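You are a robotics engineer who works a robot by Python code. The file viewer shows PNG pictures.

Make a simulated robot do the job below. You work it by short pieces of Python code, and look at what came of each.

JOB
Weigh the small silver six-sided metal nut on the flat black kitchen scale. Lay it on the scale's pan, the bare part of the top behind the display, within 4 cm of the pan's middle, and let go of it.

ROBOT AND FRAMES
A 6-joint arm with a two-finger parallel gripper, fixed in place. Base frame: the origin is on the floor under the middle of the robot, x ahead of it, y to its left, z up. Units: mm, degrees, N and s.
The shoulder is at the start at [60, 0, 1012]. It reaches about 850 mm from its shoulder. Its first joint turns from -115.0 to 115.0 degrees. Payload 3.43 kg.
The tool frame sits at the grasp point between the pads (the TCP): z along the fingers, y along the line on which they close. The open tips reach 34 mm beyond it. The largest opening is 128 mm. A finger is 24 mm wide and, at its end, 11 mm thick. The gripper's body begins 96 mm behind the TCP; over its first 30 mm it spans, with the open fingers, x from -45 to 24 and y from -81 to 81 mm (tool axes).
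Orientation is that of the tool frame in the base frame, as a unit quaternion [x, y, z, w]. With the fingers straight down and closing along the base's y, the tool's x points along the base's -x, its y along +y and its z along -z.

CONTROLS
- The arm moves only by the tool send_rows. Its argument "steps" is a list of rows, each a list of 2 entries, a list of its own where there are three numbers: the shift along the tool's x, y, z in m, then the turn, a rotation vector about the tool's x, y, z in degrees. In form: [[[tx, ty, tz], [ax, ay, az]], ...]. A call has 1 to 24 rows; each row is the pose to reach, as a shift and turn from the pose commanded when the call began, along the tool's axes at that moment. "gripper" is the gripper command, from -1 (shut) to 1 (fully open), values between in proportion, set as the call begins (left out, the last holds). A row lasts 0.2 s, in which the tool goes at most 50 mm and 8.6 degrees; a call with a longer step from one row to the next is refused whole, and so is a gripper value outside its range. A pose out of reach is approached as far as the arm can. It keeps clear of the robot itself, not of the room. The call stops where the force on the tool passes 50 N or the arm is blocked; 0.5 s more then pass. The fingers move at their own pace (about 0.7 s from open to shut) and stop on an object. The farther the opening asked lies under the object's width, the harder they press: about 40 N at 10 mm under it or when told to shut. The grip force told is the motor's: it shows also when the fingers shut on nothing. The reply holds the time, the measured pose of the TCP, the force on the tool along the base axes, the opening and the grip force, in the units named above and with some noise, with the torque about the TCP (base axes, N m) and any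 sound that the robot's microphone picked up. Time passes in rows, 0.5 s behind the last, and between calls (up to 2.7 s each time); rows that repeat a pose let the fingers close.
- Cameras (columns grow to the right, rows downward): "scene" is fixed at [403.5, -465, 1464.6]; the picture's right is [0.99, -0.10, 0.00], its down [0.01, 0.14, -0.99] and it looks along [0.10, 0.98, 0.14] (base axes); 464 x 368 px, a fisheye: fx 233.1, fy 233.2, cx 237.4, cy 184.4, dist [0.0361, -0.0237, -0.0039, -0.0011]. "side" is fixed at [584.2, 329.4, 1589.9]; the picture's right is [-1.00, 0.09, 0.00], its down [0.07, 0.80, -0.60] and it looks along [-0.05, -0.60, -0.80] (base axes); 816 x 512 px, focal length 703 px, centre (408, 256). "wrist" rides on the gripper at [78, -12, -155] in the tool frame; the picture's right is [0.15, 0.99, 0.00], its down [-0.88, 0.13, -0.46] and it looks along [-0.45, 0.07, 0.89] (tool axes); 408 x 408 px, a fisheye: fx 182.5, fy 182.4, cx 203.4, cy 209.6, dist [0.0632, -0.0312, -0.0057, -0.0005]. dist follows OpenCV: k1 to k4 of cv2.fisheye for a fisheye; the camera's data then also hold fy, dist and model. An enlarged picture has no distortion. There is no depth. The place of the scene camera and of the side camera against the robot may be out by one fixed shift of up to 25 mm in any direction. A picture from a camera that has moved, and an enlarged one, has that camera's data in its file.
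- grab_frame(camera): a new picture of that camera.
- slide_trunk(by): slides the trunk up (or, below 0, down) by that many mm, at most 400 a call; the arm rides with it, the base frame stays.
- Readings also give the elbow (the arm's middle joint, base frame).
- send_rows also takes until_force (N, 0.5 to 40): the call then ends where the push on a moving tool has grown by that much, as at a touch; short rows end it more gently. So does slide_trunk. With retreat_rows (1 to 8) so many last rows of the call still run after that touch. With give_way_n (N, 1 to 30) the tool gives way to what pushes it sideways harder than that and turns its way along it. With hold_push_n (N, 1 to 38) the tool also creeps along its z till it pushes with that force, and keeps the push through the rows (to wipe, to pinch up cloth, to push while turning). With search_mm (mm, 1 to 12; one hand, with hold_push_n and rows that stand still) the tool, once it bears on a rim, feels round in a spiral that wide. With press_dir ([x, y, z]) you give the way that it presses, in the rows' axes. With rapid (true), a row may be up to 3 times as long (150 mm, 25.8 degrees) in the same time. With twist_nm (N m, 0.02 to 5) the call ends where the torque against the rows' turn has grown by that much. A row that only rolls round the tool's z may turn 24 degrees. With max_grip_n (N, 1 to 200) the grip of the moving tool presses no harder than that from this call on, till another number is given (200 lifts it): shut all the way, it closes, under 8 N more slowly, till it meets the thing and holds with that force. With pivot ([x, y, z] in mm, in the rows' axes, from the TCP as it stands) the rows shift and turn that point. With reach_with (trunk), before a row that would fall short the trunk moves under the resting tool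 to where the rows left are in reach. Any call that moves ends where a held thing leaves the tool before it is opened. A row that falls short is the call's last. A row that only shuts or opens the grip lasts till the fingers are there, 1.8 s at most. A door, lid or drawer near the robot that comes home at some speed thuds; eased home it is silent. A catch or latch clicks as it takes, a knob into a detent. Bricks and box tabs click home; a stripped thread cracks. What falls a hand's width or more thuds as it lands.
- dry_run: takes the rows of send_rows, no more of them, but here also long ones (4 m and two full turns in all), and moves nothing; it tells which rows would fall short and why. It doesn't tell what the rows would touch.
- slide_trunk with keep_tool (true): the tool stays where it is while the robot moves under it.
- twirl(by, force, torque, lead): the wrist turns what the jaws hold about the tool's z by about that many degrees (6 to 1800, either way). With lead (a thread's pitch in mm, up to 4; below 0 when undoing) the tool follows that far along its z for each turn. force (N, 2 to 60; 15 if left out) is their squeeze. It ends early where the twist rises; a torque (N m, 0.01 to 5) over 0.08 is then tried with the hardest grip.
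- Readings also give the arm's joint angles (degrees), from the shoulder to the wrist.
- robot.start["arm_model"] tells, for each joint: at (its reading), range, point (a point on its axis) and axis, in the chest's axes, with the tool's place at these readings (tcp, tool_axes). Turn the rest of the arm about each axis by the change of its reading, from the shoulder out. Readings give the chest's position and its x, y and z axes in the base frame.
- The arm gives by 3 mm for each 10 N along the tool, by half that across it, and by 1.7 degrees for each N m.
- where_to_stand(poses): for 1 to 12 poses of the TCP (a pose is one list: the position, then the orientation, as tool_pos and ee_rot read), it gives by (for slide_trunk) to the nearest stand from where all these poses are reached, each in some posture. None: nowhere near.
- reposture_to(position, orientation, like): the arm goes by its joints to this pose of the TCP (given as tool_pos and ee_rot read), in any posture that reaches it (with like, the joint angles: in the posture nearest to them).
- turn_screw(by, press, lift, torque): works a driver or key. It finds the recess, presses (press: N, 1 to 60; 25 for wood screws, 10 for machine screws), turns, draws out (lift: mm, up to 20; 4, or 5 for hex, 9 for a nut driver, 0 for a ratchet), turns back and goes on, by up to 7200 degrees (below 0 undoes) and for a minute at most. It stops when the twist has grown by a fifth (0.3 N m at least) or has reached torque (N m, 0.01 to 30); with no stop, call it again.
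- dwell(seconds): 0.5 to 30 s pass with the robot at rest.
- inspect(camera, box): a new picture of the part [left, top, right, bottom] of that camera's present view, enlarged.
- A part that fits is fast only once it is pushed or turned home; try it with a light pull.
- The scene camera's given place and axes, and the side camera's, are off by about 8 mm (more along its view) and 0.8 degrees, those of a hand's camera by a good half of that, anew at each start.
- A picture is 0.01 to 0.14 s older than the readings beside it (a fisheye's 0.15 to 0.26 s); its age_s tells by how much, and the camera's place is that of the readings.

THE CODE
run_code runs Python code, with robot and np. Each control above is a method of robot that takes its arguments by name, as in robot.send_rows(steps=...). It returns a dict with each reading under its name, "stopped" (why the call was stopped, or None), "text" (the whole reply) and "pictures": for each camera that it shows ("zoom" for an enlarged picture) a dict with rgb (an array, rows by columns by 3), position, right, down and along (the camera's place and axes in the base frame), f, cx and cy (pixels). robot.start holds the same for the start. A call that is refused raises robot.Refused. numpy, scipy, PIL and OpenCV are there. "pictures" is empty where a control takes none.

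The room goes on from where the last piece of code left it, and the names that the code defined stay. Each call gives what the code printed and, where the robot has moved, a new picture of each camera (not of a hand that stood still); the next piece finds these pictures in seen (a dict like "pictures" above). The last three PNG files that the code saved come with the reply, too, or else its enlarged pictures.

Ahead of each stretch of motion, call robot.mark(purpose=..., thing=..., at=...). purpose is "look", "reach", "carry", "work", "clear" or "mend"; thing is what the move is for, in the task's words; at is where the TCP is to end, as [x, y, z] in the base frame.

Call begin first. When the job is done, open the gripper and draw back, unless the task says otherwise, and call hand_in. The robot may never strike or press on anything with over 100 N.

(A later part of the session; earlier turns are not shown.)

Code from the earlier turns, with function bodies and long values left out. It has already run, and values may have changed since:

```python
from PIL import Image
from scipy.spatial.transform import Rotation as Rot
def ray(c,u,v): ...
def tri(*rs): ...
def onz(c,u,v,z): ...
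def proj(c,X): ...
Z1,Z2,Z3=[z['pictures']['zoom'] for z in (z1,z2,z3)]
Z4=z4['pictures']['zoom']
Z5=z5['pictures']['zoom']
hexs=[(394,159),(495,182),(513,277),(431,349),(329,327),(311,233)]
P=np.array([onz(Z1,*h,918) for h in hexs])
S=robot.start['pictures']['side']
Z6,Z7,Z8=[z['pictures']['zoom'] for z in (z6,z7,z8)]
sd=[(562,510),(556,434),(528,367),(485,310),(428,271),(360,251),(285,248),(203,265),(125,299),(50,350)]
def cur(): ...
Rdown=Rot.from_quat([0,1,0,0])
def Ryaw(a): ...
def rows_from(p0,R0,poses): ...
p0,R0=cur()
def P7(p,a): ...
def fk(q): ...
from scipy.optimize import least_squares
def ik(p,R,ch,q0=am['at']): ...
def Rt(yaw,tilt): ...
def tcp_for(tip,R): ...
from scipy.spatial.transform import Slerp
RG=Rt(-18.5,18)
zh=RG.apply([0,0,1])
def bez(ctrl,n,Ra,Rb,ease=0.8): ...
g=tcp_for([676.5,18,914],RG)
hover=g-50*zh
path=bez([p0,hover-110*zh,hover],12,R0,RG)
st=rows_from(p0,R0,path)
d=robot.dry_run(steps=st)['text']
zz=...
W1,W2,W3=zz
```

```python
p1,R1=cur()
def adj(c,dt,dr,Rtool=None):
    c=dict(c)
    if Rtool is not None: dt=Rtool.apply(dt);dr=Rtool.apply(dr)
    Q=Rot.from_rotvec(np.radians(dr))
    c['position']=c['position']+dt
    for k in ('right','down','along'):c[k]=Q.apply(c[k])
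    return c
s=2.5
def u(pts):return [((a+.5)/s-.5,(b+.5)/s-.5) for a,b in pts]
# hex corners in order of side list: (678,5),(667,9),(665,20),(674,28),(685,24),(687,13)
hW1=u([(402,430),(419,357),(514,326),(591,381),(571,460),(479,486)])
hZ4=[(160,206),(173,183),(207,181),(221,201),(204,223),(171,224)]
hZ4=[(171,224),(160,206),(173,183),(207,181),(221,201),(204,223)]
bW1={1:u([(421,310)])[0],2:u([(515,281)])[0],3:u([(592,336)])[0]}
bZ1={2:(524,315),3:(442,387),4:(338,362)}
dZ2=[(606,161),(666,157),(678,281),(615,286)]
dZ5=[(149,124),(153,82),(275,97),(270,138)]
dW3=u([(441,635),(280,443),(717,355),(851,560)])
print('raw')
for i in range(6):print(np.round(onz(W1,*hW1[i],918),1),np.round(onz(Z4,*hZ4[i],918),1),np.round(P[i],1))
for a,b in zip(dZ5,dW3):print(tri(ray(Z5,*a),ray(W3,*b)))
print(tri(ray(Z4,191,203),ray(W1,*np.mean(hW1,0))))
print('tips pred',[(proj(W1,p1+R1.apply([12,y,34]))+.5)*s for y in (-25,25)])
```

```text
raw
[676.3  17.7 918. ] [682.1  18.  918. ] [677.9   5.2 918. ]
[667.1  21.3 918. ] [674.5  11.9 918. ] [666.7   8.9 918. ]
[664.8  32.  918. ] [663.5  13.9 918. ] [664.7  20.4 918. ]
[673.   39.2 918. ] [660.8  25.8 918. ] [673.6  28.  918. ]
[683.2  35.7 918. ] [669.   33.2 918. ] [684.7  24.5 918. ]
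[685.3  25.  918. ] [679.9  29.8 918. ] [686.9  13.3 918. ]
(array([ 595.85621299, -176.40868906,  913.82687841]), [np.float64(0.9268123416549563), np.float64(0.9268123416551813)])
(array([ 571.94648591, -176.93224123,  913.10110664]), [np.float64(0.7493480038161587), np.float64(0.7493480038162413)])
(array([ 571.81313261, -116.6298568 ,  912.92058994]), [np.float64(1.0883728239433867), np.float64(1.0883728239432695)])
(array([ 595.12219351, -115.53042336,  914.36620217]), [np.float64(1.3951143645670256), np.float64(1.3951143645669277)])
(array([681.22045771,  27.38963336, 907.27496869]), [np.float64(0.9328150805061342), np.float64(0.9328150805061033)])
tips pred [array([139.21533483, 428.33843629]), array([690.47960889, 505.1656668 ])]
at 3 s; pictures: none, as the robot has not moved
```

```python
hZ4=[(160,206),(173,183),(207,181),(221,201),(204,223),(171,224)]
tipW1=u([(198,466),(731,541)])
tipZ8=[(213,145),(292,145)]
def model(x,verbose=False):
    wt,wr,st_,sr=x[0:3],x[3:6],x[6:9],x[9:12]
    nx,ny,nz,na,nr,nh=x[12:18]
    dx,dy,dz,da,dw,dh=x[18:24]
    e1t,e1r=x[24:27],x[27:30]; tx,ty,tz=x[30:33]
    A0=lambda c:adj(c,wt,wr,R0)
    A1=lambda c:adj(adj(c,wt,wr,R1),e1t,e1r)
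    AS=lambda c:adj(c,st_,sr)
    H=[np.array([nx+nr*np.cos(np.radians(na-60*i)),ny+nr*np.sin(np.radians(na-60*i)),nz]) for i in range(6)]
    Q=Rot.from_euler('z',da,degrees=True)
    D=[np.array([dx,dy,dz])+Q.apply([a*dh/2,b*dw/2,0]) for a,b in ((1,-1),(-1,-1),(-1,1),(1,1))]
    r={}
    c=A1(W1);r['hW1']=np.ravel([(proj(c,H[i])-hW1[i])/1.0 for i in range(6)]+[(proj(c,H[i]-[0,0,nh])-v)/1.0 for i,v in bW1.items()])
    r['tipW1']=np.ravel([(proj(c,p1+R1.apply([tx,sg*(24.05+ty),tz]))-v)/1.0 for sg,v in zip((-1,1),tipW1)])
    c=A0(Z4);r['hZ4']=np.ravel([(proj(c,H[i])-hZ4[i])/1.5 for i in range(6)])
    c=AS(Z1);r['hZ1']=np.ravel([(proj(c,H[i])-hexs[i])/2.5 for i in range(6)]+[(proj(c,H[i]-[0,0,nh])-v)/2.5 for i,v in bZ1.items()])
    c=AS(Z2);r['dZ2']=np.ravel([(proj(c,D[i])-dZ2[i])/1.2 for i in range(4)])
    c=A0(Z5);r['dZ5']=np.ravel([(proj(c,D[i])-dZ5[i])/1.0 for i in range(4)])
    c=A1(W3);r['dW3']=np.ravel([(proj(c,D[i])-dW3[i])/0.8 for i in range(4)])
    c=AS(Z8);r['tipZ8']=np.ravel([(proj(c,p0+R0.apply([sg*tx,-(63.9+ty),tz]))-v)/2.5 for sg,v in zip((-1,1),tipZ8)])
    r['prior']=np.r_[wt/3,wr/0.4,st_/12,sr/0.6,e1t/0.7,e1r/0.12,(tx-12)/0.7,(ty-0.7)/0.7,(tz-34)/0.7]
    if verbose:
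        for k,v in r.items():print(k,np.round(v,1))
    return np.concatenate(list(r.values()))
x0=np.r_[np.zeros(12),675,22,915,-79,11.7,9.5,580,-148,925,0,58,24,np.zeros(6),12,.7,34]
sol=least_squares(model,x0);X=sol.x;model(X,True)
sd_=np.sqrt(np.diag(np.linalg.inv(sol.jac.T@sol.jac)))
for n,a,b in (('wrist',0,6),('side',6,12),('nut',12,18),('disp',18,24),('e1',24,30),('tip',30,33)):print(n,np.round(X[a:b],2),np.round(sd_[a:b],2))
```

```text
hW1 [ 0.2  2.1 -0.2 -1.5  0.4 -0.6  0.3 -0.1 -0.2  0.5 -0.4  0.4  0.2 -0.5
  0.3 -0.3 -0.6 -0.1]
tipW1 [-0.1  0.1 -0.  -0.1]
hZ4 [-1.5 -1.3  1.5 -0.6  0.1  0.1 -0.   0.8 -0.6  0.6  0.5  0.5]
hZ1 [-0.8  0.5 -1.1  0.5 -0.2  0.5  0.1  0.8  0.3  0.1 -0.1 -0.7 -0.4 -0.8
  0.2 -0.7  1.6 -0.2]
dZ2 [-0.2  0.4 -0.  -0.3  0.2 -0.   0.3  0.2]
dZ5 [-0.3 -0.6  0.7 -0.6  1.   0.4 -1.5  0.7]
dW3 [ 0.1 -0.4 -0.2  0.8 -0.4 -0.1  0.5 -0.2]
tipZ8 [ 0.3  1.   0.2 -1. ]
prior [ 1.1 -1.5 -1.   0.3  0.5  0.1  0.2  0.9 -0.6 -0.  -0.6 -0.9 -0.3 -0.2
  0.2 -0.4  0.3  0.5  0.1  0.   0.1]
wrist [ 3.16 -4.59 -2.95  0.11  0.18  0.06] [1.23 1.09 1.85 0.17 0.16 0.19]
side [ 1.830e+00  1.082e+01 -6.740e+00 -1.000e-02 -3.300e-01 -5.500e-01] [4.69 3.96 3.71 0.35 0.29 0.24]
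nut [679.63  22.98 903.9  -79.29  11.85   9.31] [2.02 0.52 2.8  0.39 0.11 0.31]
disp [ 5.7866e+02 -1.5175e+02  9.1445e+02  3.0000e-02  6.0730e+01  2.4160e+01] [1.12 0.85 2.12 0.24 0.35 0.2 ]
e1 [-0.22 -0.14  0.11 -0.05  0.03  0.06] [0.66 0.65 0.66 0.11 0.11 0.09]
tip [12.06  0.73 34.07] [0.42 0.27 0.69]
at 3 s; pictures: none, as the robot has not moved
```

```python
import cv2
w0=robot.start['pictures']['wrist']
im=Image.fromarray(w0['rgb'])
a=im.crop((130,170,170,210)).resize((600,600),Image.BICUBIC);b=im.crop((245,185,285,225)).resize((600,600),Image.BICUBIC)
o=Image.new('RGB',(1200,600));o.paste(a,(0,0));o.paste(b,(600,0));o=o.point(lambda v:min(255,int(255*(v/255)**0.7)));o.save('t0.png')
Image.fromarray(Z3['rgb']).crop((0,0,408,140)).resize((1632,560),Image.BICUBIC).point(lambda v:min(255,int(255*(v/255)**0.7))).save('t1.png')
gf=robot.grab_frame(camera='wrist');print(gf['text'])
W4=robot.inspect(camera='wrist',box=[172,150,252,230])['pictures']['zoom'];print({a:b for a,b in W4.items() if a!='rgb'})
Image.fromarray(W4['rgb']).resize((1020,1020),Image.BICUBIC).save('t2.png')
```

```text
taken
{'position': array([ 532.9,   52.8, 1119.3]), 'right': array([ 0.1806,  0.9825, -0.0449]), 'down': array([ 0.704 , -0.0973,  0.7035]), 'along': array([ 0.6869, -0.1586, -0.7093]), 'f': 888.8, 'cx': 158.9, 'cy': 305.7, 'age_s': 0.189}
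at 3 s; pictures: t0.png, t1.png, t2.png
```

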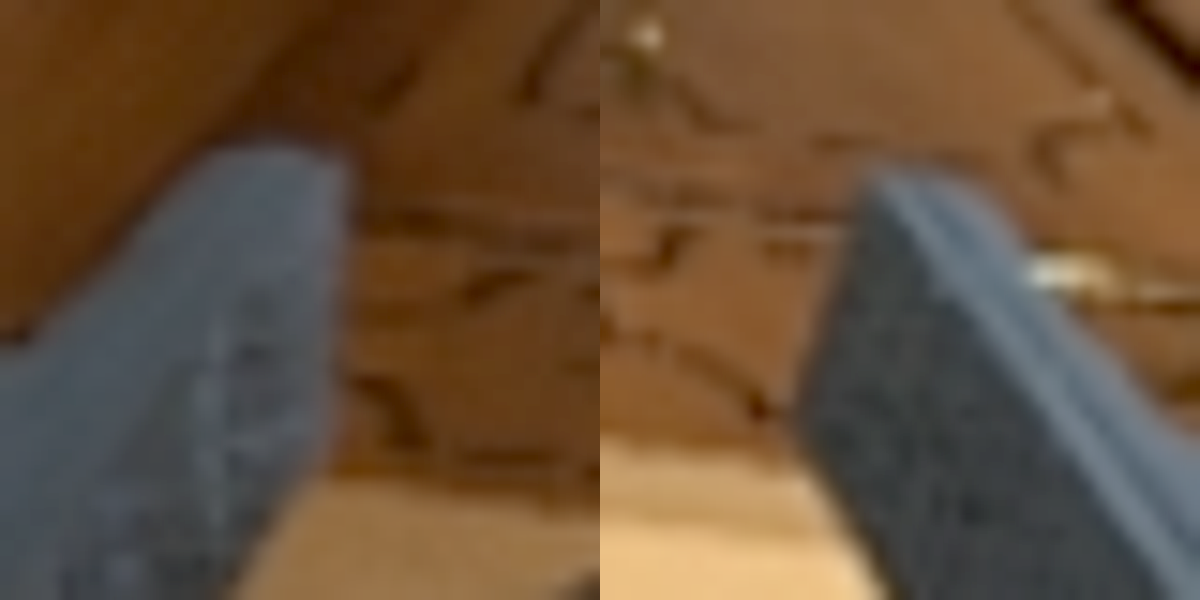

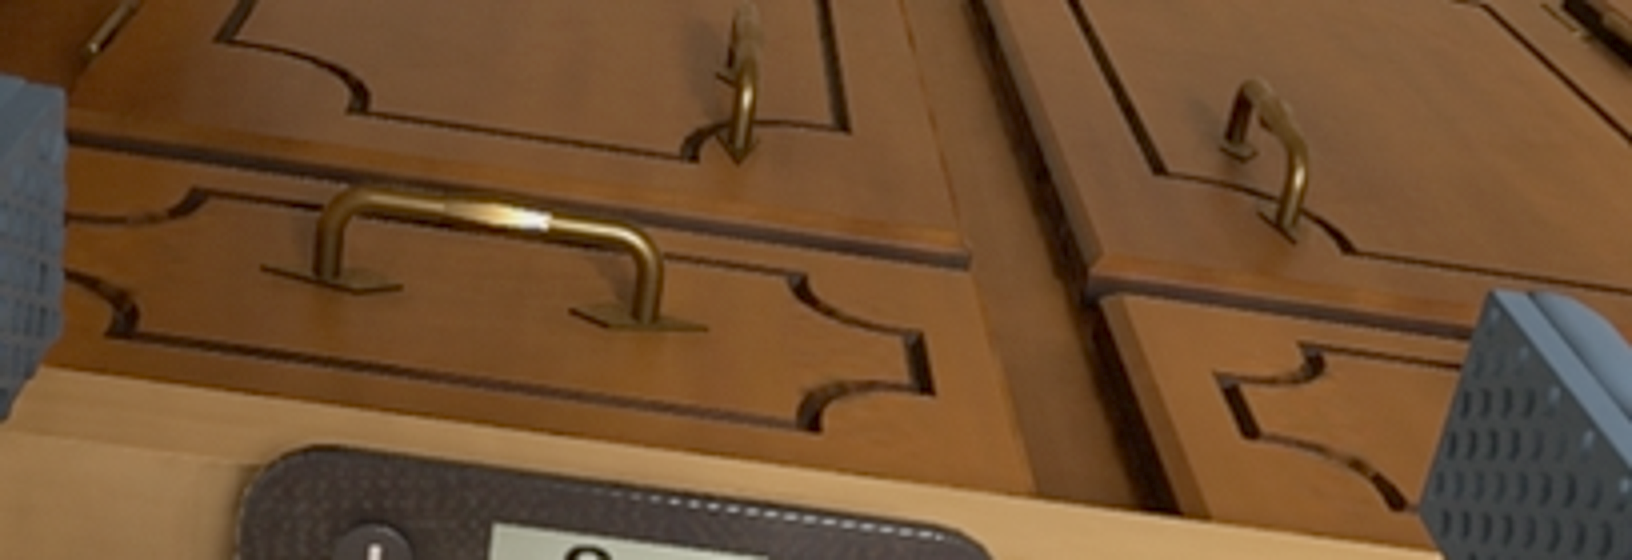

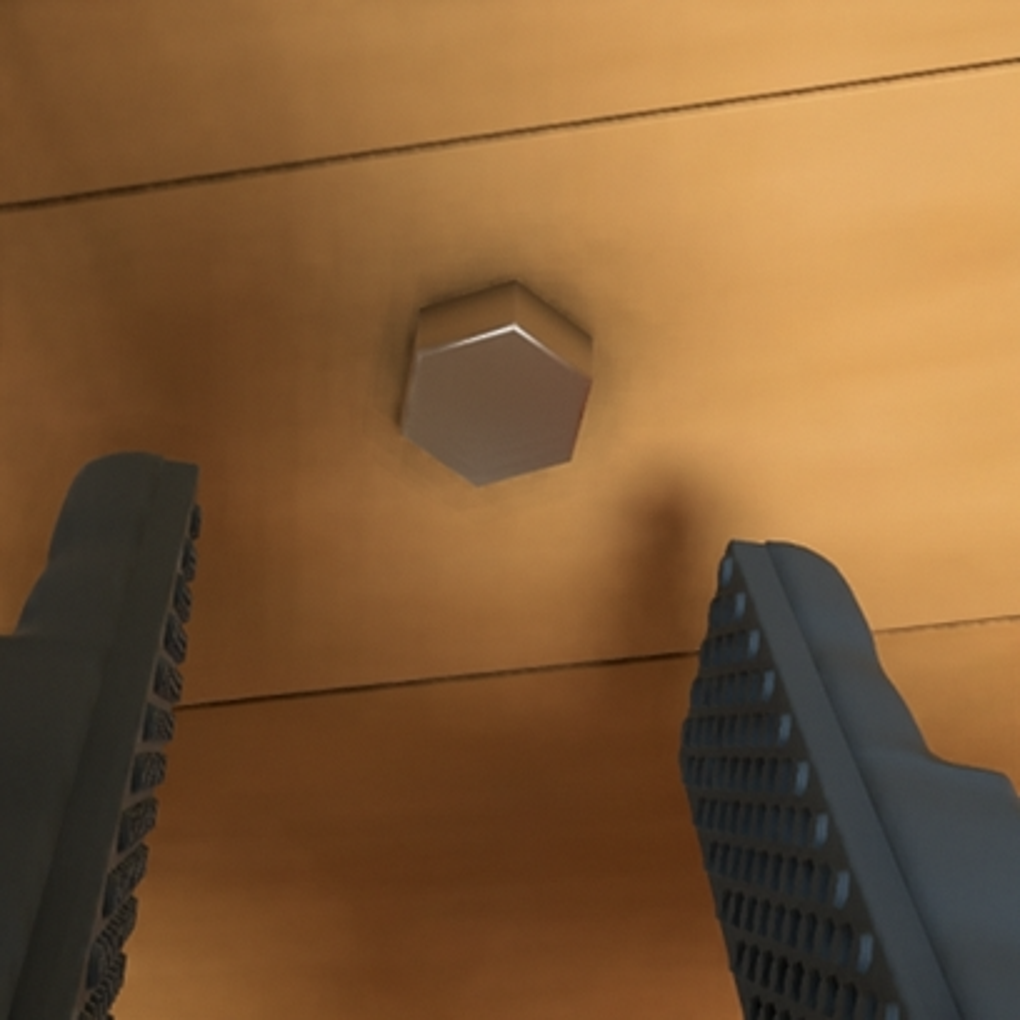

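```python
tipZ3=[((66+.5)/4-.5,(88+.5)/4-.5),((1492+.5)/4-.5,(290+.5)/4-.5)]
def model2(x,verbose=False):
    r=model(x,verbose);tx,ty,tz=x[30:33]
    c=adj(Z3,x[0:3],x[3:6],R0)
    e=np.ravel([(proj(c,p0+R0.apply([tx,sg*(63.95+ty),tz]))-v)/0.5 for sg,v in zip((-1,1),tipZ3)])
    e2=(proj(adj(adj(W1,x[0:3],x[3:6],R1),x[24:27],x[27:30]),p1+R1.apply([-tx,24.05+ty,tz]))-u([(682,762)])[0])/2.5
    if verbose:print('tipZ3',np.round(e,1),np.round(e2,1))
    return np.r_[r,e,e2]
sol=least_squares(model2,X,loss='soft_l1',f_scale=1.5);X=sol.x;model2(X,True)
sd_=np.sqrt(np.diag(np.linalg.inv(sol.jac.T@sol.jac)))
for n,a,b in (('wrist',0,6),('side',6,12),('nut',12,18),('disp',18,24),('e1',24,30),('tip',30,33)):print(n,np.round(X[a:b],2),np.round(sd_[a:b],2))
cS=adj(Z2,X[6:9],X[9:12])
for uv in [(190,90),(640,58),(688,90),(717,370),(690,408),(160,449),(118,410),(146,125)]:print(uv,np.round(onz(cS,*uv,X[20])))
```

```text
hW1 [ 0.3  2.2 -0.2 -1.3  0.4 -0.5  0.2 -0.1 -0.1  0.5 -0.3  0.5  0.2 -0.4
  0.2 -0.3 -0.7 -0.1]
tipW1 [ 0.1  0.2 -0.2 -0.2]
hZ4 [-1.4 -1.3  1.6 -0.6  0.1  0.  -0.1  0.7 -0.6  0.5  0.6  0.4]
hZ1 [-0.8  0.4 -1.1  0.4 -0.1  0.4  0.2  0.8  0.3  0.  -0.1 -0.7 -0.4 -0.8
  0.3 -0.6  1.6 -0.1]
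dZ2 [-0.3  0.3  0.1 -0.3  0.3  0.1  0.2  0.2]
dZ5 [-0.2 -0.6  0.8 -0.5  0.6  0.4 -1.9  0.6]
dW3 [ 0.1 -0.4 -0.2  0.8 -0.3 -0.1  0.4 -0.2]
tipZ8 [ 0.4  1.  -0.2 -1. ]
prior [ 1.3 -1.6 -1.7 -0.   0.6  0.1  0.1  0.7 -0.7 -0.  -0.4 -0.8 -0.1 -0.7
  0.1 -0.6  0.1  0.2 -0.3  0.4  0.2]
tipZ3 [-0.1 -0.1  0.2  0.1] [-0.4  0.3]
wrist [ 3.77 -4.84 -5.17 -0.02  0.25  0.03] [0.47 0.63 1.13 0.14 0.1  0.1 ]
side [ 1.51  8.89 -8.71 -0.02 -0.22 -0.51] [4.37 3.98 3.14 0.34 0.27 0.2 ]
nut [677.53  23.44 907.14 -79.21  11.77   9.29] [1.31 0.42 1.84 0.4  0.09 0.33]
disp [ 5.7750e+02 -1.5100e+02  9.1649e+02  4.0000e-02  6.0470e+01  2.4090e+01] [0.78 0.64 1.33 0.21 0.35 0.19]
e1 [-0.04 -0.48  0.05 -0.07  0.01  0.03] [0.5  0.44 0.56 0.11 0.1  0.09]
tip [11.82  0.97 34.13] [0.28 0.25 0.7 ]
(190, 90) [ 756. -235.  916.]
(640, 58) [ 572. -234.  916.]
(688, 90) [ 554. -215.  916.]
(717, 370) [554. -80. 916.]
(690, 408) [566. -64. 916.]
(160, 449) [757. -66. 916.]
(118, 410) [774. -84. 916.]
(146, 125) [ 773. -218.  916.]
at 3 s; pictures: none, as the robot has not moved
```

```python
cmdp,cmdR=hover.copy(),RG
RG2=Rt(-19,18);zh=RG2.apply([0,0,1])
fw=np.array([np.cos(np.radians(-19)),np.sin(np.radians(-19)),0])
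nut=np.array([677.5,23.4,907.1]);zc=897.8
tip=np.r_[(nut+3.5*fw)[:2],zc+1.2+3.7]
g=tcp_for(tip,RG2);print(g)
L=np.linalg.norm(g-cmdp)
ds=np.r_[np.linspace(0,L-10,12)[1:],L-6.5,L-4,L-2,L-0.8,L]
sl=Slerp([0,1],Rot.concatenate([cmdR,RG2]))
path=[(cmdp+(g-cmdp)*d/L,sl(min(1,d/(L-10)))) for d in ds]
robot.mark(purpose='reach',thing='small silver six-sided metal nut',at=g.tolist())
last=robot.send_rows(steps=rows_from(cmdp,cmdR,path),until_force=3);print(last['text'])
W5=robot.inspect(camera='wrist',box=[172,165,252,245])['pictures']['zoom']
Image.fromarray(W5['rgb']).resize((1020,1020),Image.BICUBIC).save('g0.png')
```

```text
[670.87515053  25.68111861 935.03592155]
clock: 6.3
tool_pos: [670.7, 26.6, 935.8]
ee_rot: [0.161, 0.975, -0.026, 0.152]
force: [0.2, -0.6, 1.7]
wrist_torque: [0.06, -0.02, -0.04]
width: 48.1
finger_force: 0.1
joint angles: [-5.5, 45.3, 0.0, 55.3, -8.1, 63.3, 27.0]
elbow: [295.1, 22.7, 1196.7]
joints allow a turn about the tool's z of: [140.0, -200.0]
trunk travel left (down, up): [-692.0, 298.0]
chest position: [0.6, 0.1, 1012.3]
chest axes: [[1.0, 0.0, 0.0002], [0.0, 1.0, 0.0], [-0.0002, 0.0, 1.0]]
at 6 s; pictures: scene, wrist, side, g0.png
```

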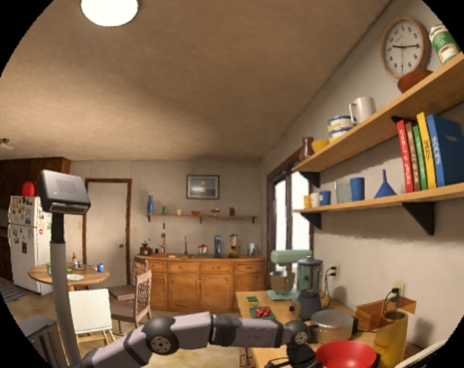

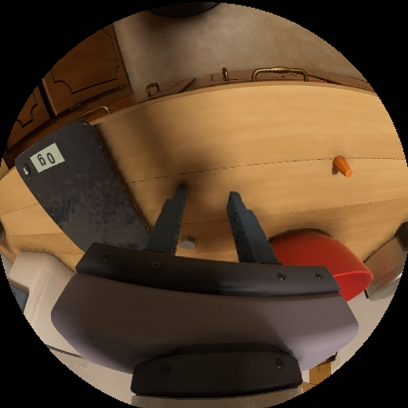

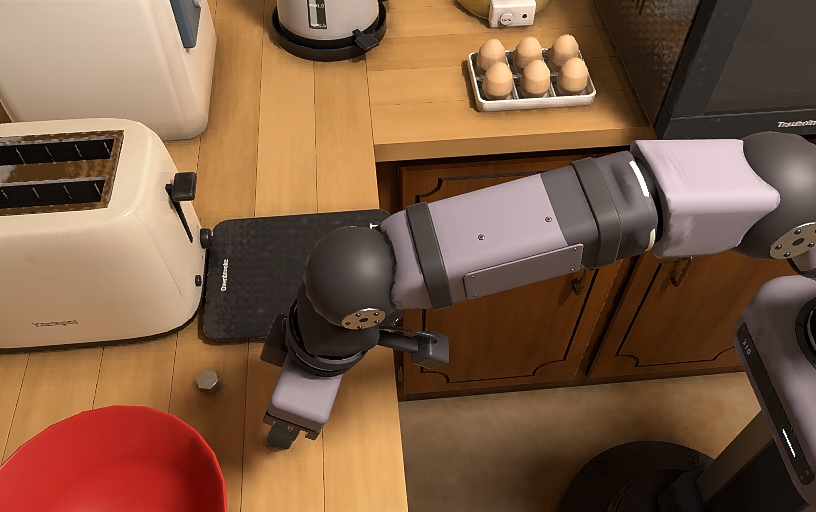

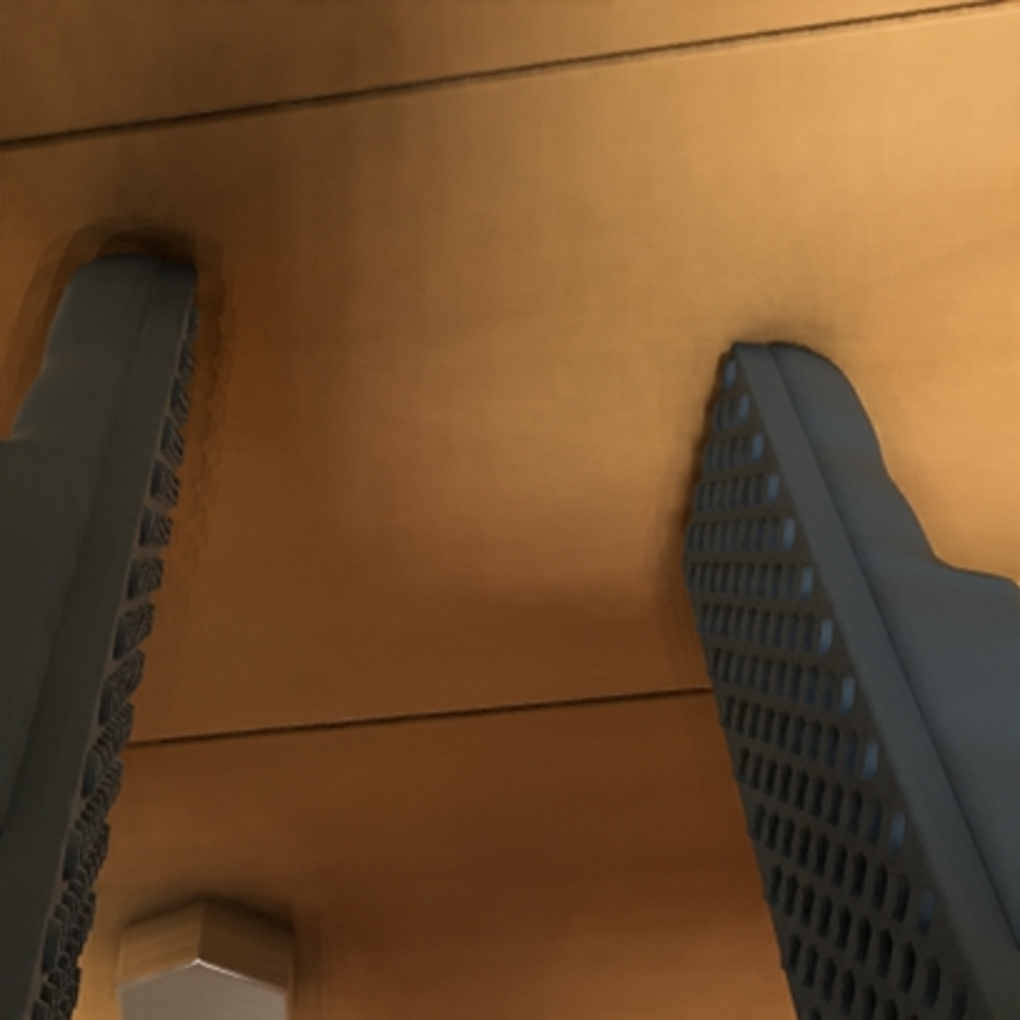

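```python
cmdp,cmdR=g.copy(),RG2
p2,R2=cur()
S1=robot.inspect(camera='side',box=[175,355,239,408])['pictures']['zoom']
W6=robot.inspect(camera='wrist',box=[170,222,210,262])['pictures']['zoom']
C1=robot.inspect(camera='scene',box=[240,268,420,368])['pictures']['zoom']
Image.fromarray(S1['rgb']).save('n0.png')
Image.fromarray(W6['rgb']).resize((1020,1020),Image.BICUBIC).save('n1.png')
Image.fromarray(C1['rgb']).resize((928,928),Image.BICUBIC).save('n2.png')
print(onz(adj(S,X[6:9],X[9:12]),207,379,909))
```

```text
[767.27341156 -22.44774276 909.        ]
at 6 s; pictures: n0.png, n1.png, n2.png
```

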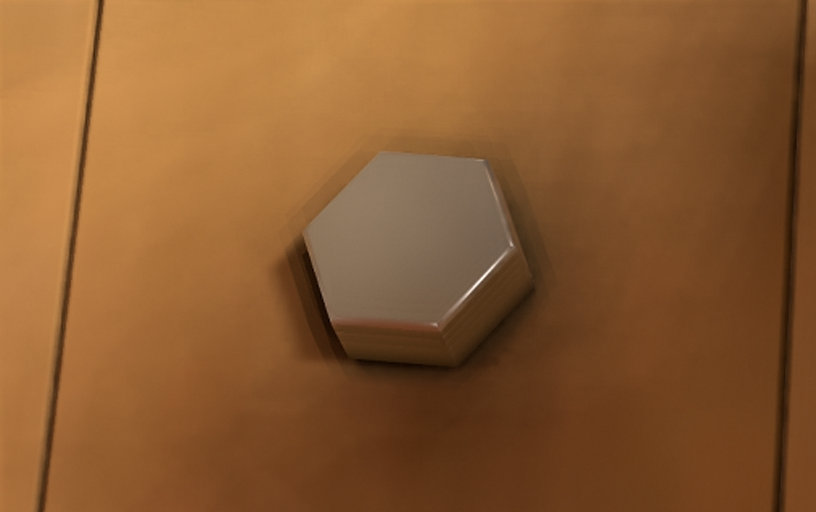

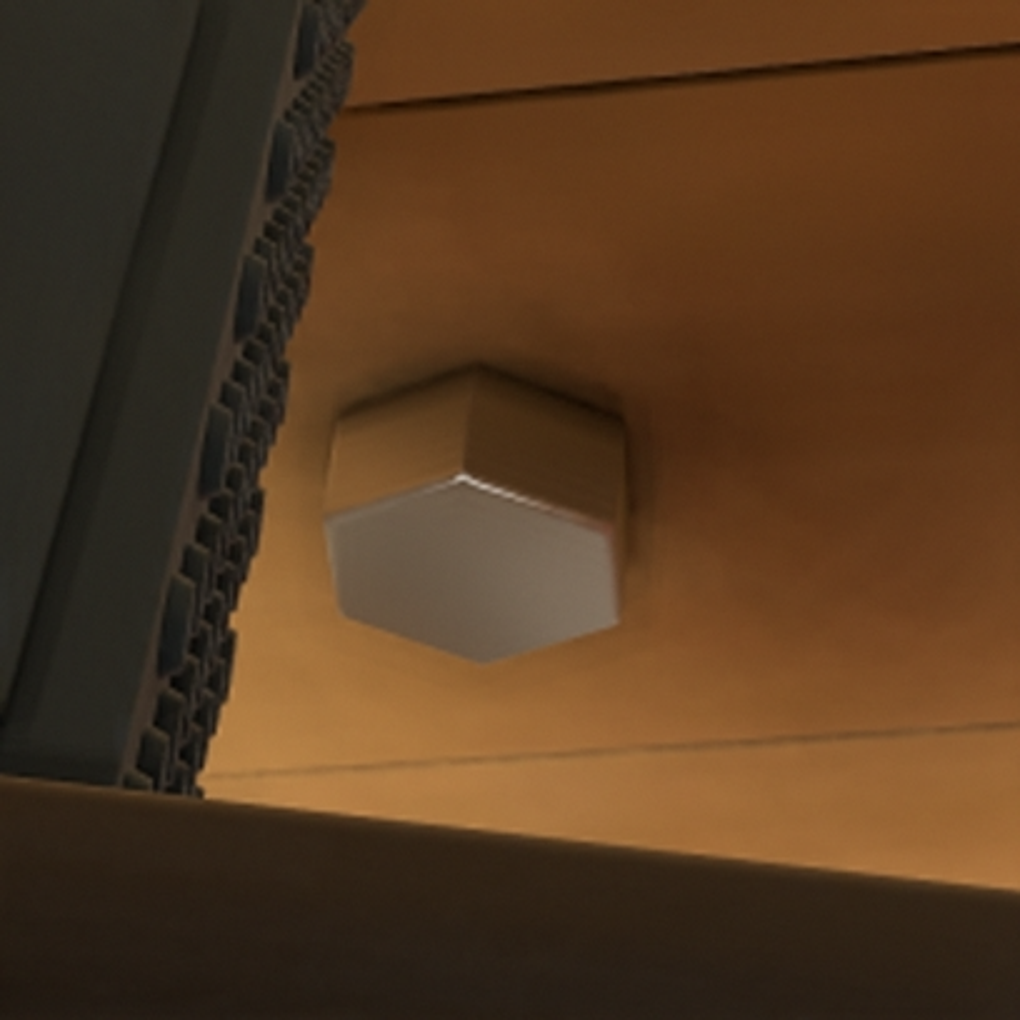

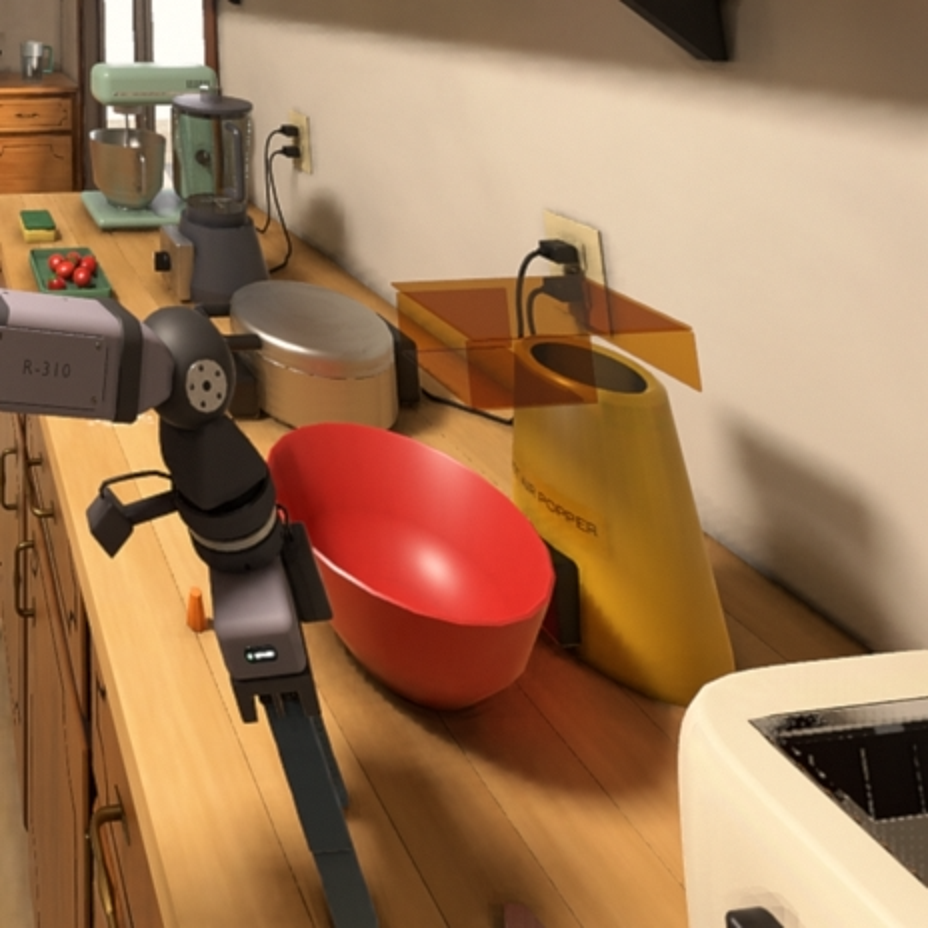

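```python
hS1=[(378,151),(486,158),(515,248),(441,328),(332,323),(304,235)]
bS1={2:(533,285),3:(459,366),4:(350,359)}
hW6=u([(342,613),(324,521),(463,477),(612,529),(619,623),(484,664)])
bW6={1:u([(339,416)])[0],2:u([(478,362)])[0],3:u([(624,420)])[0]}
def model3(x,verbose=False):
    r=model2(x[:33],False)
    nz,nr,nh=x[14],x[16],x[17]
    nx,ny,na=x[33:36];e2t,e2r=x[36:39],x[39:42]
    H=[np.array([nx+nr*np.cos(np.radians(na-60*i)),ny+nr*np.sin(np.radians(na-60*i)),nz]) for i in range(6)]
    c=adj(adj(W6,x[0:3],x[3:6],R2),e2t,e2r)
    a=np.ravel([(proj(c,H[i])-hW6[i])/1.5 for i in range(6)]+[(proj(c,H[i]-[0,0,nh])-v)/1.5 for i,v in bW6.items()])
    c=adj(S1,x[6:9],x[9:12])
    b=np.ravel([(proj(c,H[i])-hS1[i])/2.5 for i in range(6)]+[(proj(c,H[i]-[0,0,nh])-v)/2.5 for i,v in bS1.items()])
    if verbose:print(np.round(a,1),np.round(b,1))
    return np.r_[r,a,b,e2t/0.6,e2r/0.12]
sol=least_squares(model3,np.r_[X,767,-22,-70,np.zeros(6)],loss='soft_l1',f_scale=1.5);Y=sol.x;model3(Y,True)
sd_=np.sqrt(np.diag(np.linalg.inv(sol.jac.T@sol.jac)))
for n,a,b in (('wrist',0,6),('side',6,12),('nut',12,18),('disp',18,24),('tip',30,33),('nut2',33,36),('e2',36,42)):print(n,np.round(Y[a:b],2),np.round(sd_[a:b],2))
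print('low corners now',[np.round(p2+R2.apply([12,y,34]),1) for y in (-30,30)])
cS=adj(Z7,Y[6:9],Y[9:12])
for z in (990,1005):print('rim',z,np.round([onz(cS,*uv,z)[:2] for uv in sd]).tolist())
print('toaster foot',[np.round(onz(cS,*uv,903)) for uv in [(490,20),(440,68),(380,88),(250,103)]])
```

```text
[ 0.1  0.3  0.5 -0.1 -0.4 -0.4 -0.3 -0.2 -0.  -0.3  0.6 -0.4  1.  -0.4
 -0.7  1.8 -0.9  0.5] [ 0.6  0.5 -0.5  0.6  0.1 -0.3 -0.7  0.3  0.1 -0.7 -0.4 -1.1  0.3  0.4
 -0.2  0.4  1.   0.2]
wrist [ 3.72 -5.09 -5.42 -0.08  0.29  0.03] [0.46 0.58 1.12 0.13 0.09 0.09]
side [ 2.5   8.37 -8.42  0.03 -0.13 -0.53] [3.93 3.55 2.99 0.31 0.25 0.18]
nut [677.25  23.61 907.45 -79.22  11.84   9.36] [1.24 0.39 1.7  0.4  0.08 0.2 ]
disp [ 5.7722e+02 -1.5078e+02  9.1666e+02  3.0000e-02  6.0390e+01  2.4080e+01] [0.76 0.6  1.3  0.2  0.34 0.19]
tip [11.85  1.03 34.09] [0.28 0.25 0.69]
nut2 [767.17 -22.13 -69.93] [1.59 0.72 0.41]
e2 [ 0.23 -0.36  0.13 -0.05 -0.04 -0.02] [0.57 0.51 0.53 0.11 0.1  0.1 ]
low corners now [array([660. ,  -1.5, 899.8]), array([679.3,  55.3, 899.7])]
rim 990 [[720.0, 145.0], [723.0, 119.0], [734.0, 94.0], [751.0, 71.0], [773.0, 54.0], [799.0, 43.0], [826.0, 40.0], [855.0, 44.0], [881.0, 54.0], [903.0, 71.0]]
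rim 1005 [[716.0, 150.0], [720.0, 124.0], [731.0, 100.0], [747.0, 78.0], [768.0, 61.0], [793.0, 51.0], [820.0, 47.0], [848.0, 51.0], [873.0, 61.0], [895.0, 78.0]]
toaster foot [array([ 785., -110.,  903.]), array([805., -87., 903.]), array([831., -79., 903.]), array([888., -77., 903.])]
at 6 s; pictures: none, as the robot has not moved
```

```python
nut=np.array([766.3,-22.0]);zc=899.9
def grasp_pose(tilt,yaw=-10,h=1.3,s=-5.5):
    R=Rt(yaw,tilt);fw=np.array([np.cos(np.radians(yaw)),np.sin(np.radians(yaw))])
    low=np.r_[nut+s*fw,zc+h]
    return low-R.apply([12,0,34]),R
rim=np.array([onz(cS,*uv,1000) for uv in sd]);rim=np.vstack([np.linspace(a,b,10) for a,b in zip(rim[:-1],rim[1:])])
def clr(p,R):
    q=R.inv().apply(rim-p);lo=np.array([-45,-81,-126]);hi=np.array([24,81,-96])
    return np.linalg.norm(np.maximum(0,np.maximum(lo-q,q-hi)),axis=1).min()
def low_path(pa,Ra,pb,Rb,c1,c2,n):
    o=np.array([12,0,34.]);a=pa+Ra.apply(o);b=pb+Rb.apply(o)
    return [(p-R.apply(o),R) for p,R in bez([a,a+c1,b+c2,b],n,Ra,Rb)]
for tilt in (27,29,31,33):
    g2,RG3=grasp_pose(tilt)
    path=low_path(cmdp,cmdR,g2,RG3,np.array([0,0,32]),np.array([-18,3,32]),12)
    print(tilt,np.round(g2,1),np.round(ik(g2,RG3,1012.3)[0]),'clear',round(min(clr(p,R) for p,R in path)))
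    print(robot.dry_run(steps=rows_from(cmdp,cmdR,path+[(g2+[-10,0,45],RG3)]))['text'])
```

```text
27 [756.2 -20.2 936.9] [ 0. 64.  0. 23. -5. 66. 11.] clear 31
every row is in reach
29 [755.  -20.  936.8] [-0. 58.  0. 36. -6. 58. 12.] clear 32
every row is in reach
31 [753.8 -19.8 936.5] [-0. 54.  0. 44. -7. 52. 13.] clear 32
every row is in reach
33 [752.6 -19.6 936.3] [-0. 51.  0. 50. -8. 46. 14.] clear 33
every row is in reach
at 6 s; pictures: scene, wrist, side
```

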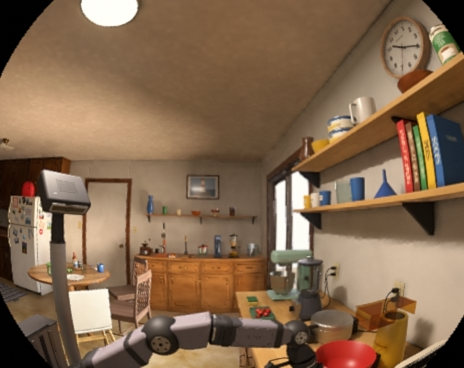

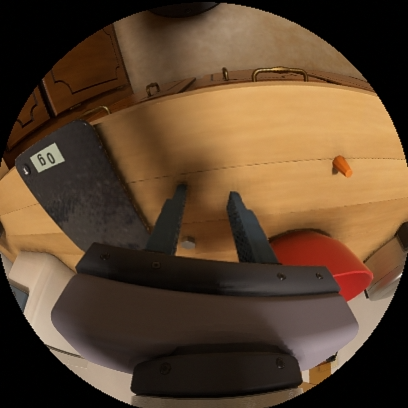

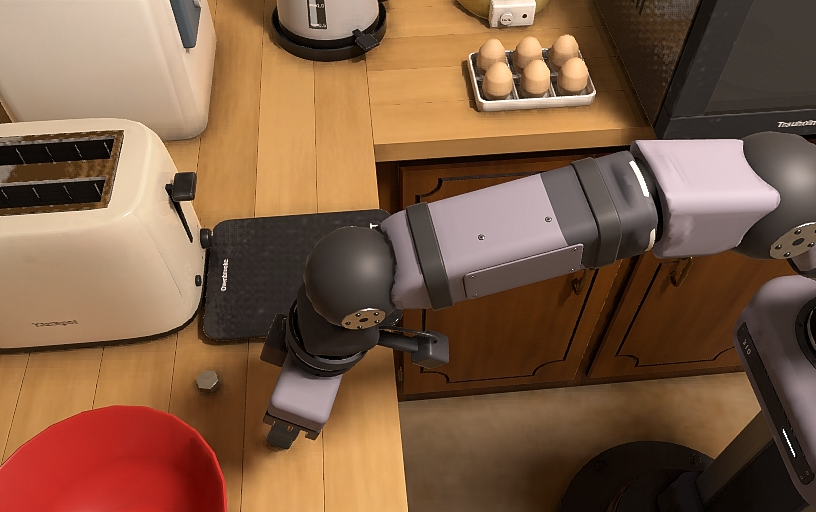

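```python
g2,RG3=grasp_pose(28,h=1.4)
path=low_path(cmdp,cmdR,g2+[0,0,4],RG3,np.array([0,0,32]),np.array([-16,3,30]),11)+[(g2+[0,0,1.5],RG3),(g2,RG3)]
st=rows_from(cmdp,cmdR,path)
robot.mark(purpose='mend',thing='small silver six-sided metal nut',at=g2.tolist())
last=robot.send_rows(steps=st,gripper=-0.375);print(last['text']);print(g2,RG3.as_quat())
cmdp,cmdR=g2.copy(),RG3
p3,R3=cur()
W7=robot.inspect(camera='wrist',box=[177,165,237,225])['pictures']['zoom']
Image.fromarray(W7['rgb']).resize((1020,1020),Image.BICUBIC).save('g0.png')
S2=robot.inspect(camera='side',box=[160,330,300,430])['pictures']['zoom']
Image.fromarray(S2['rgb']).save('g1.png')
```

```text
clock: 9.2
tool_pos: [754.6, -19.2, 938.7]
ee_rot: [0.083, 0.967, -0.018, 0.241]
force: [0.0, 0.1, -0.2]
wrist_torque: [-0.02, -0.03, 0.04]
width: 40.3
finger_force: 0.1
joint angles: [0.0, 60.3, 0.0, 30.4, -5.0, 61.8, 11.2]
elbow: [334.3, 1.3, 1128.7]
joints allow a turn about the tool's z of: [160.0, -180.0]
trunk travel left (down, up): [-692.0, 298.0]
chest position: [0.8, 0.1, 1012.3]
chest axes: [[1.0, 0.0, 0.0], [0.0, 1.0, 0.0], [0.0, 0.0, 1.0]]
[755.59842699 -20.11302394 936.95387691] [ 0.08456684  0.96660346 -0.02108488  0.24100131]
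at 9 s; pictures: scene, wrist, side, g0.png, g1.png
```

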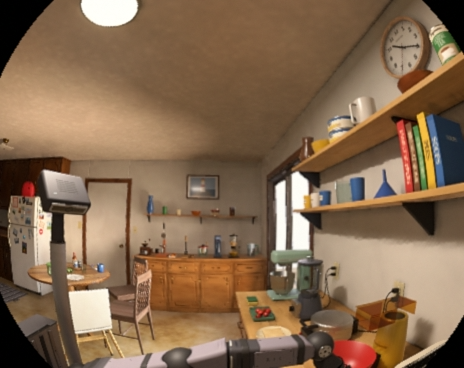

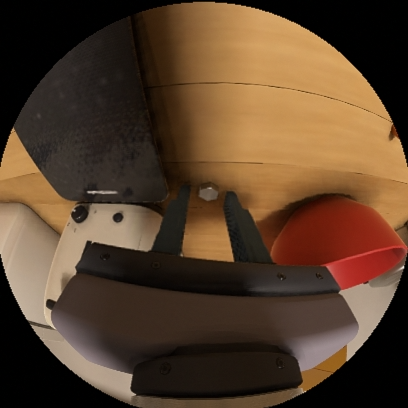

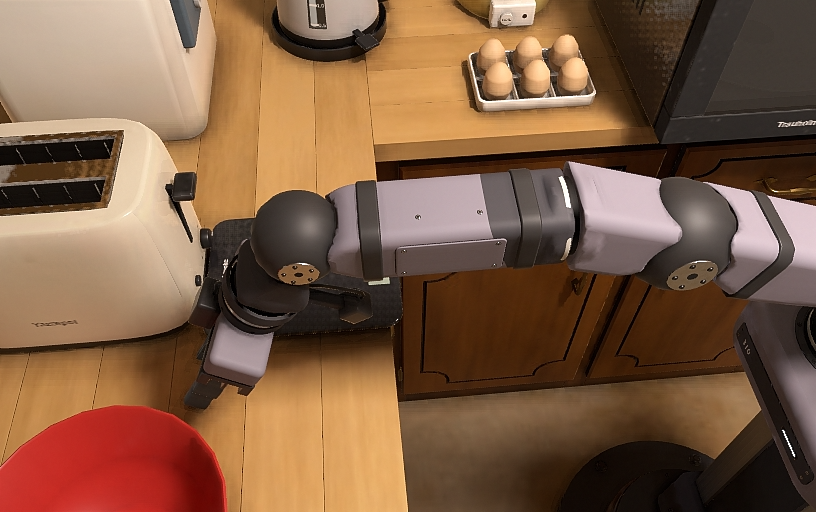

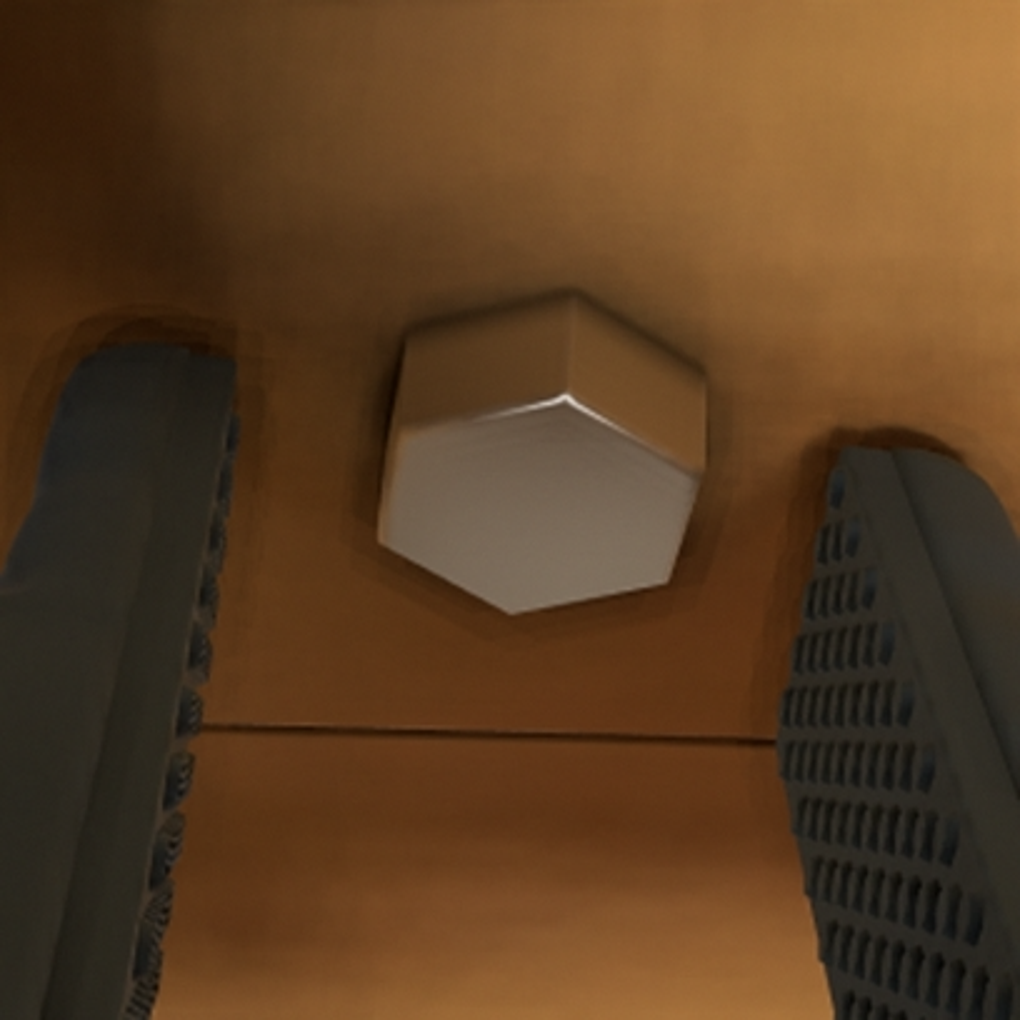

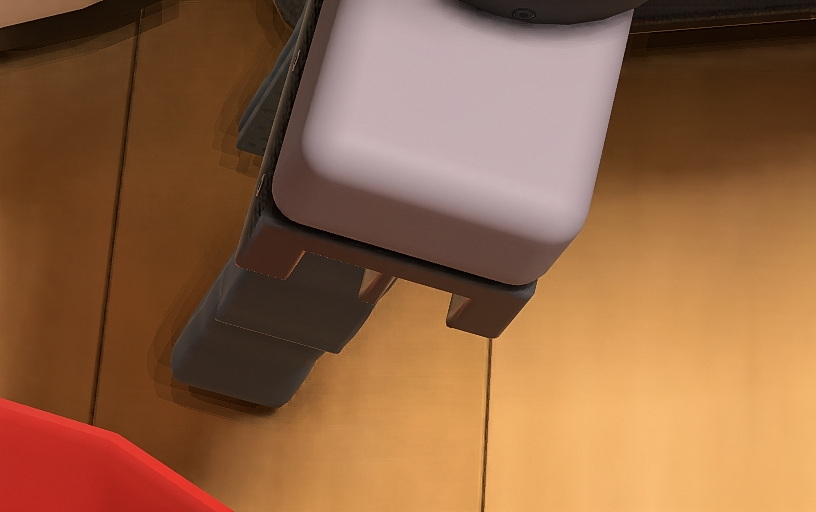

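```python
c=adj(W7,Y[0:3],Y[3:6],R3)
hW7=u([(378,541),(397,434),(566,399),(702,477),(669,582),(512,614)])
for z in (907.5,909.2):
    H=np.array([onz(c,*h,z) for h in hW7]);m=H.mean(0)
    print(z,np.round(m,1),np.round(np.linalg.norm(H-m,axis=1).mean(),2),'tool',np.round(R3.inv().apply(m-p3),1))
print('low',[np.round(p3+R3.apply([12,y,34]),1) for y in (-20,20)])
print('tips pred',[(proj(c,p3+R3.apply([11.85,y,34.1]))+.5)*2.5 for y in (-21.1,21.1)])
```

```text
907.5 [763.7 -21.  907.5] 11.66 tool [ 6.5 -0.4 31.9]
909.2 [761.7 -20.9 909.2] 11.52 tool [ 7.4 -0.7 29.5]
low [array([756.5, -39.6, 902.9]), array([ 7.633e+02, -2.000e-01,  9.031e+02])]
tips pred [array([247.48924255, 383.53057607]), array([860.26811075, 468.38066289])]
at 9 s; pictures: none, as the robot has not moved
```

```python
g3=cmdp+np.array([-0.3,0,-1.7])
robot.mark(purpose='reach',thing='small silver six-sided metal nut',at=g3.tolist())
last=robot.send_rows(steps=rows_from(cmdp,cmdR,[(g3,cmdR)]*4),gripper=-1,max_grip_n=25);print(last['text'])
cmdp=g3.copy();p4,R4=cur()
W8=robot.inspect(camera='wrist',box=[177,165,237,225])['pictures']['zoom']
Image.fromarray(W8['rgb']).resize((1020,1020),Image.BICUBIC).save('g0.png')
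```

```text
clock: 10.3
tool_pos: [753.9, -18.6, 936.1]
ee_rot: [0.084, 0.967, -0.019, 0.241]
force: [0.3, 0.8, 1.2]
mean force: [-0.16, 0.13, 0.31]
wrist_torque: [0.01, 0.01, -0.03]
width: 22.6
finger_force: 23.9
joint angles: [0.0, 60.0, 0.0, 31.5, -5.1, 61.0, 11.3]
elbow: [335.4, 0.9, 1128.1]
joints allow a turn about the tool's z of: [160.0, -180.0]
trunk travel left (down, up): [-692.0, 298.0]
chest position: [0.8, 0.1, 1012.3]
chest axes: [[1.0, 0.0, 0.0], [0.0, 1.0, 0.0], [0.0, 0.0, 1.0]]
at 10 s; pictures: scene, wrist, side, g0.png
```

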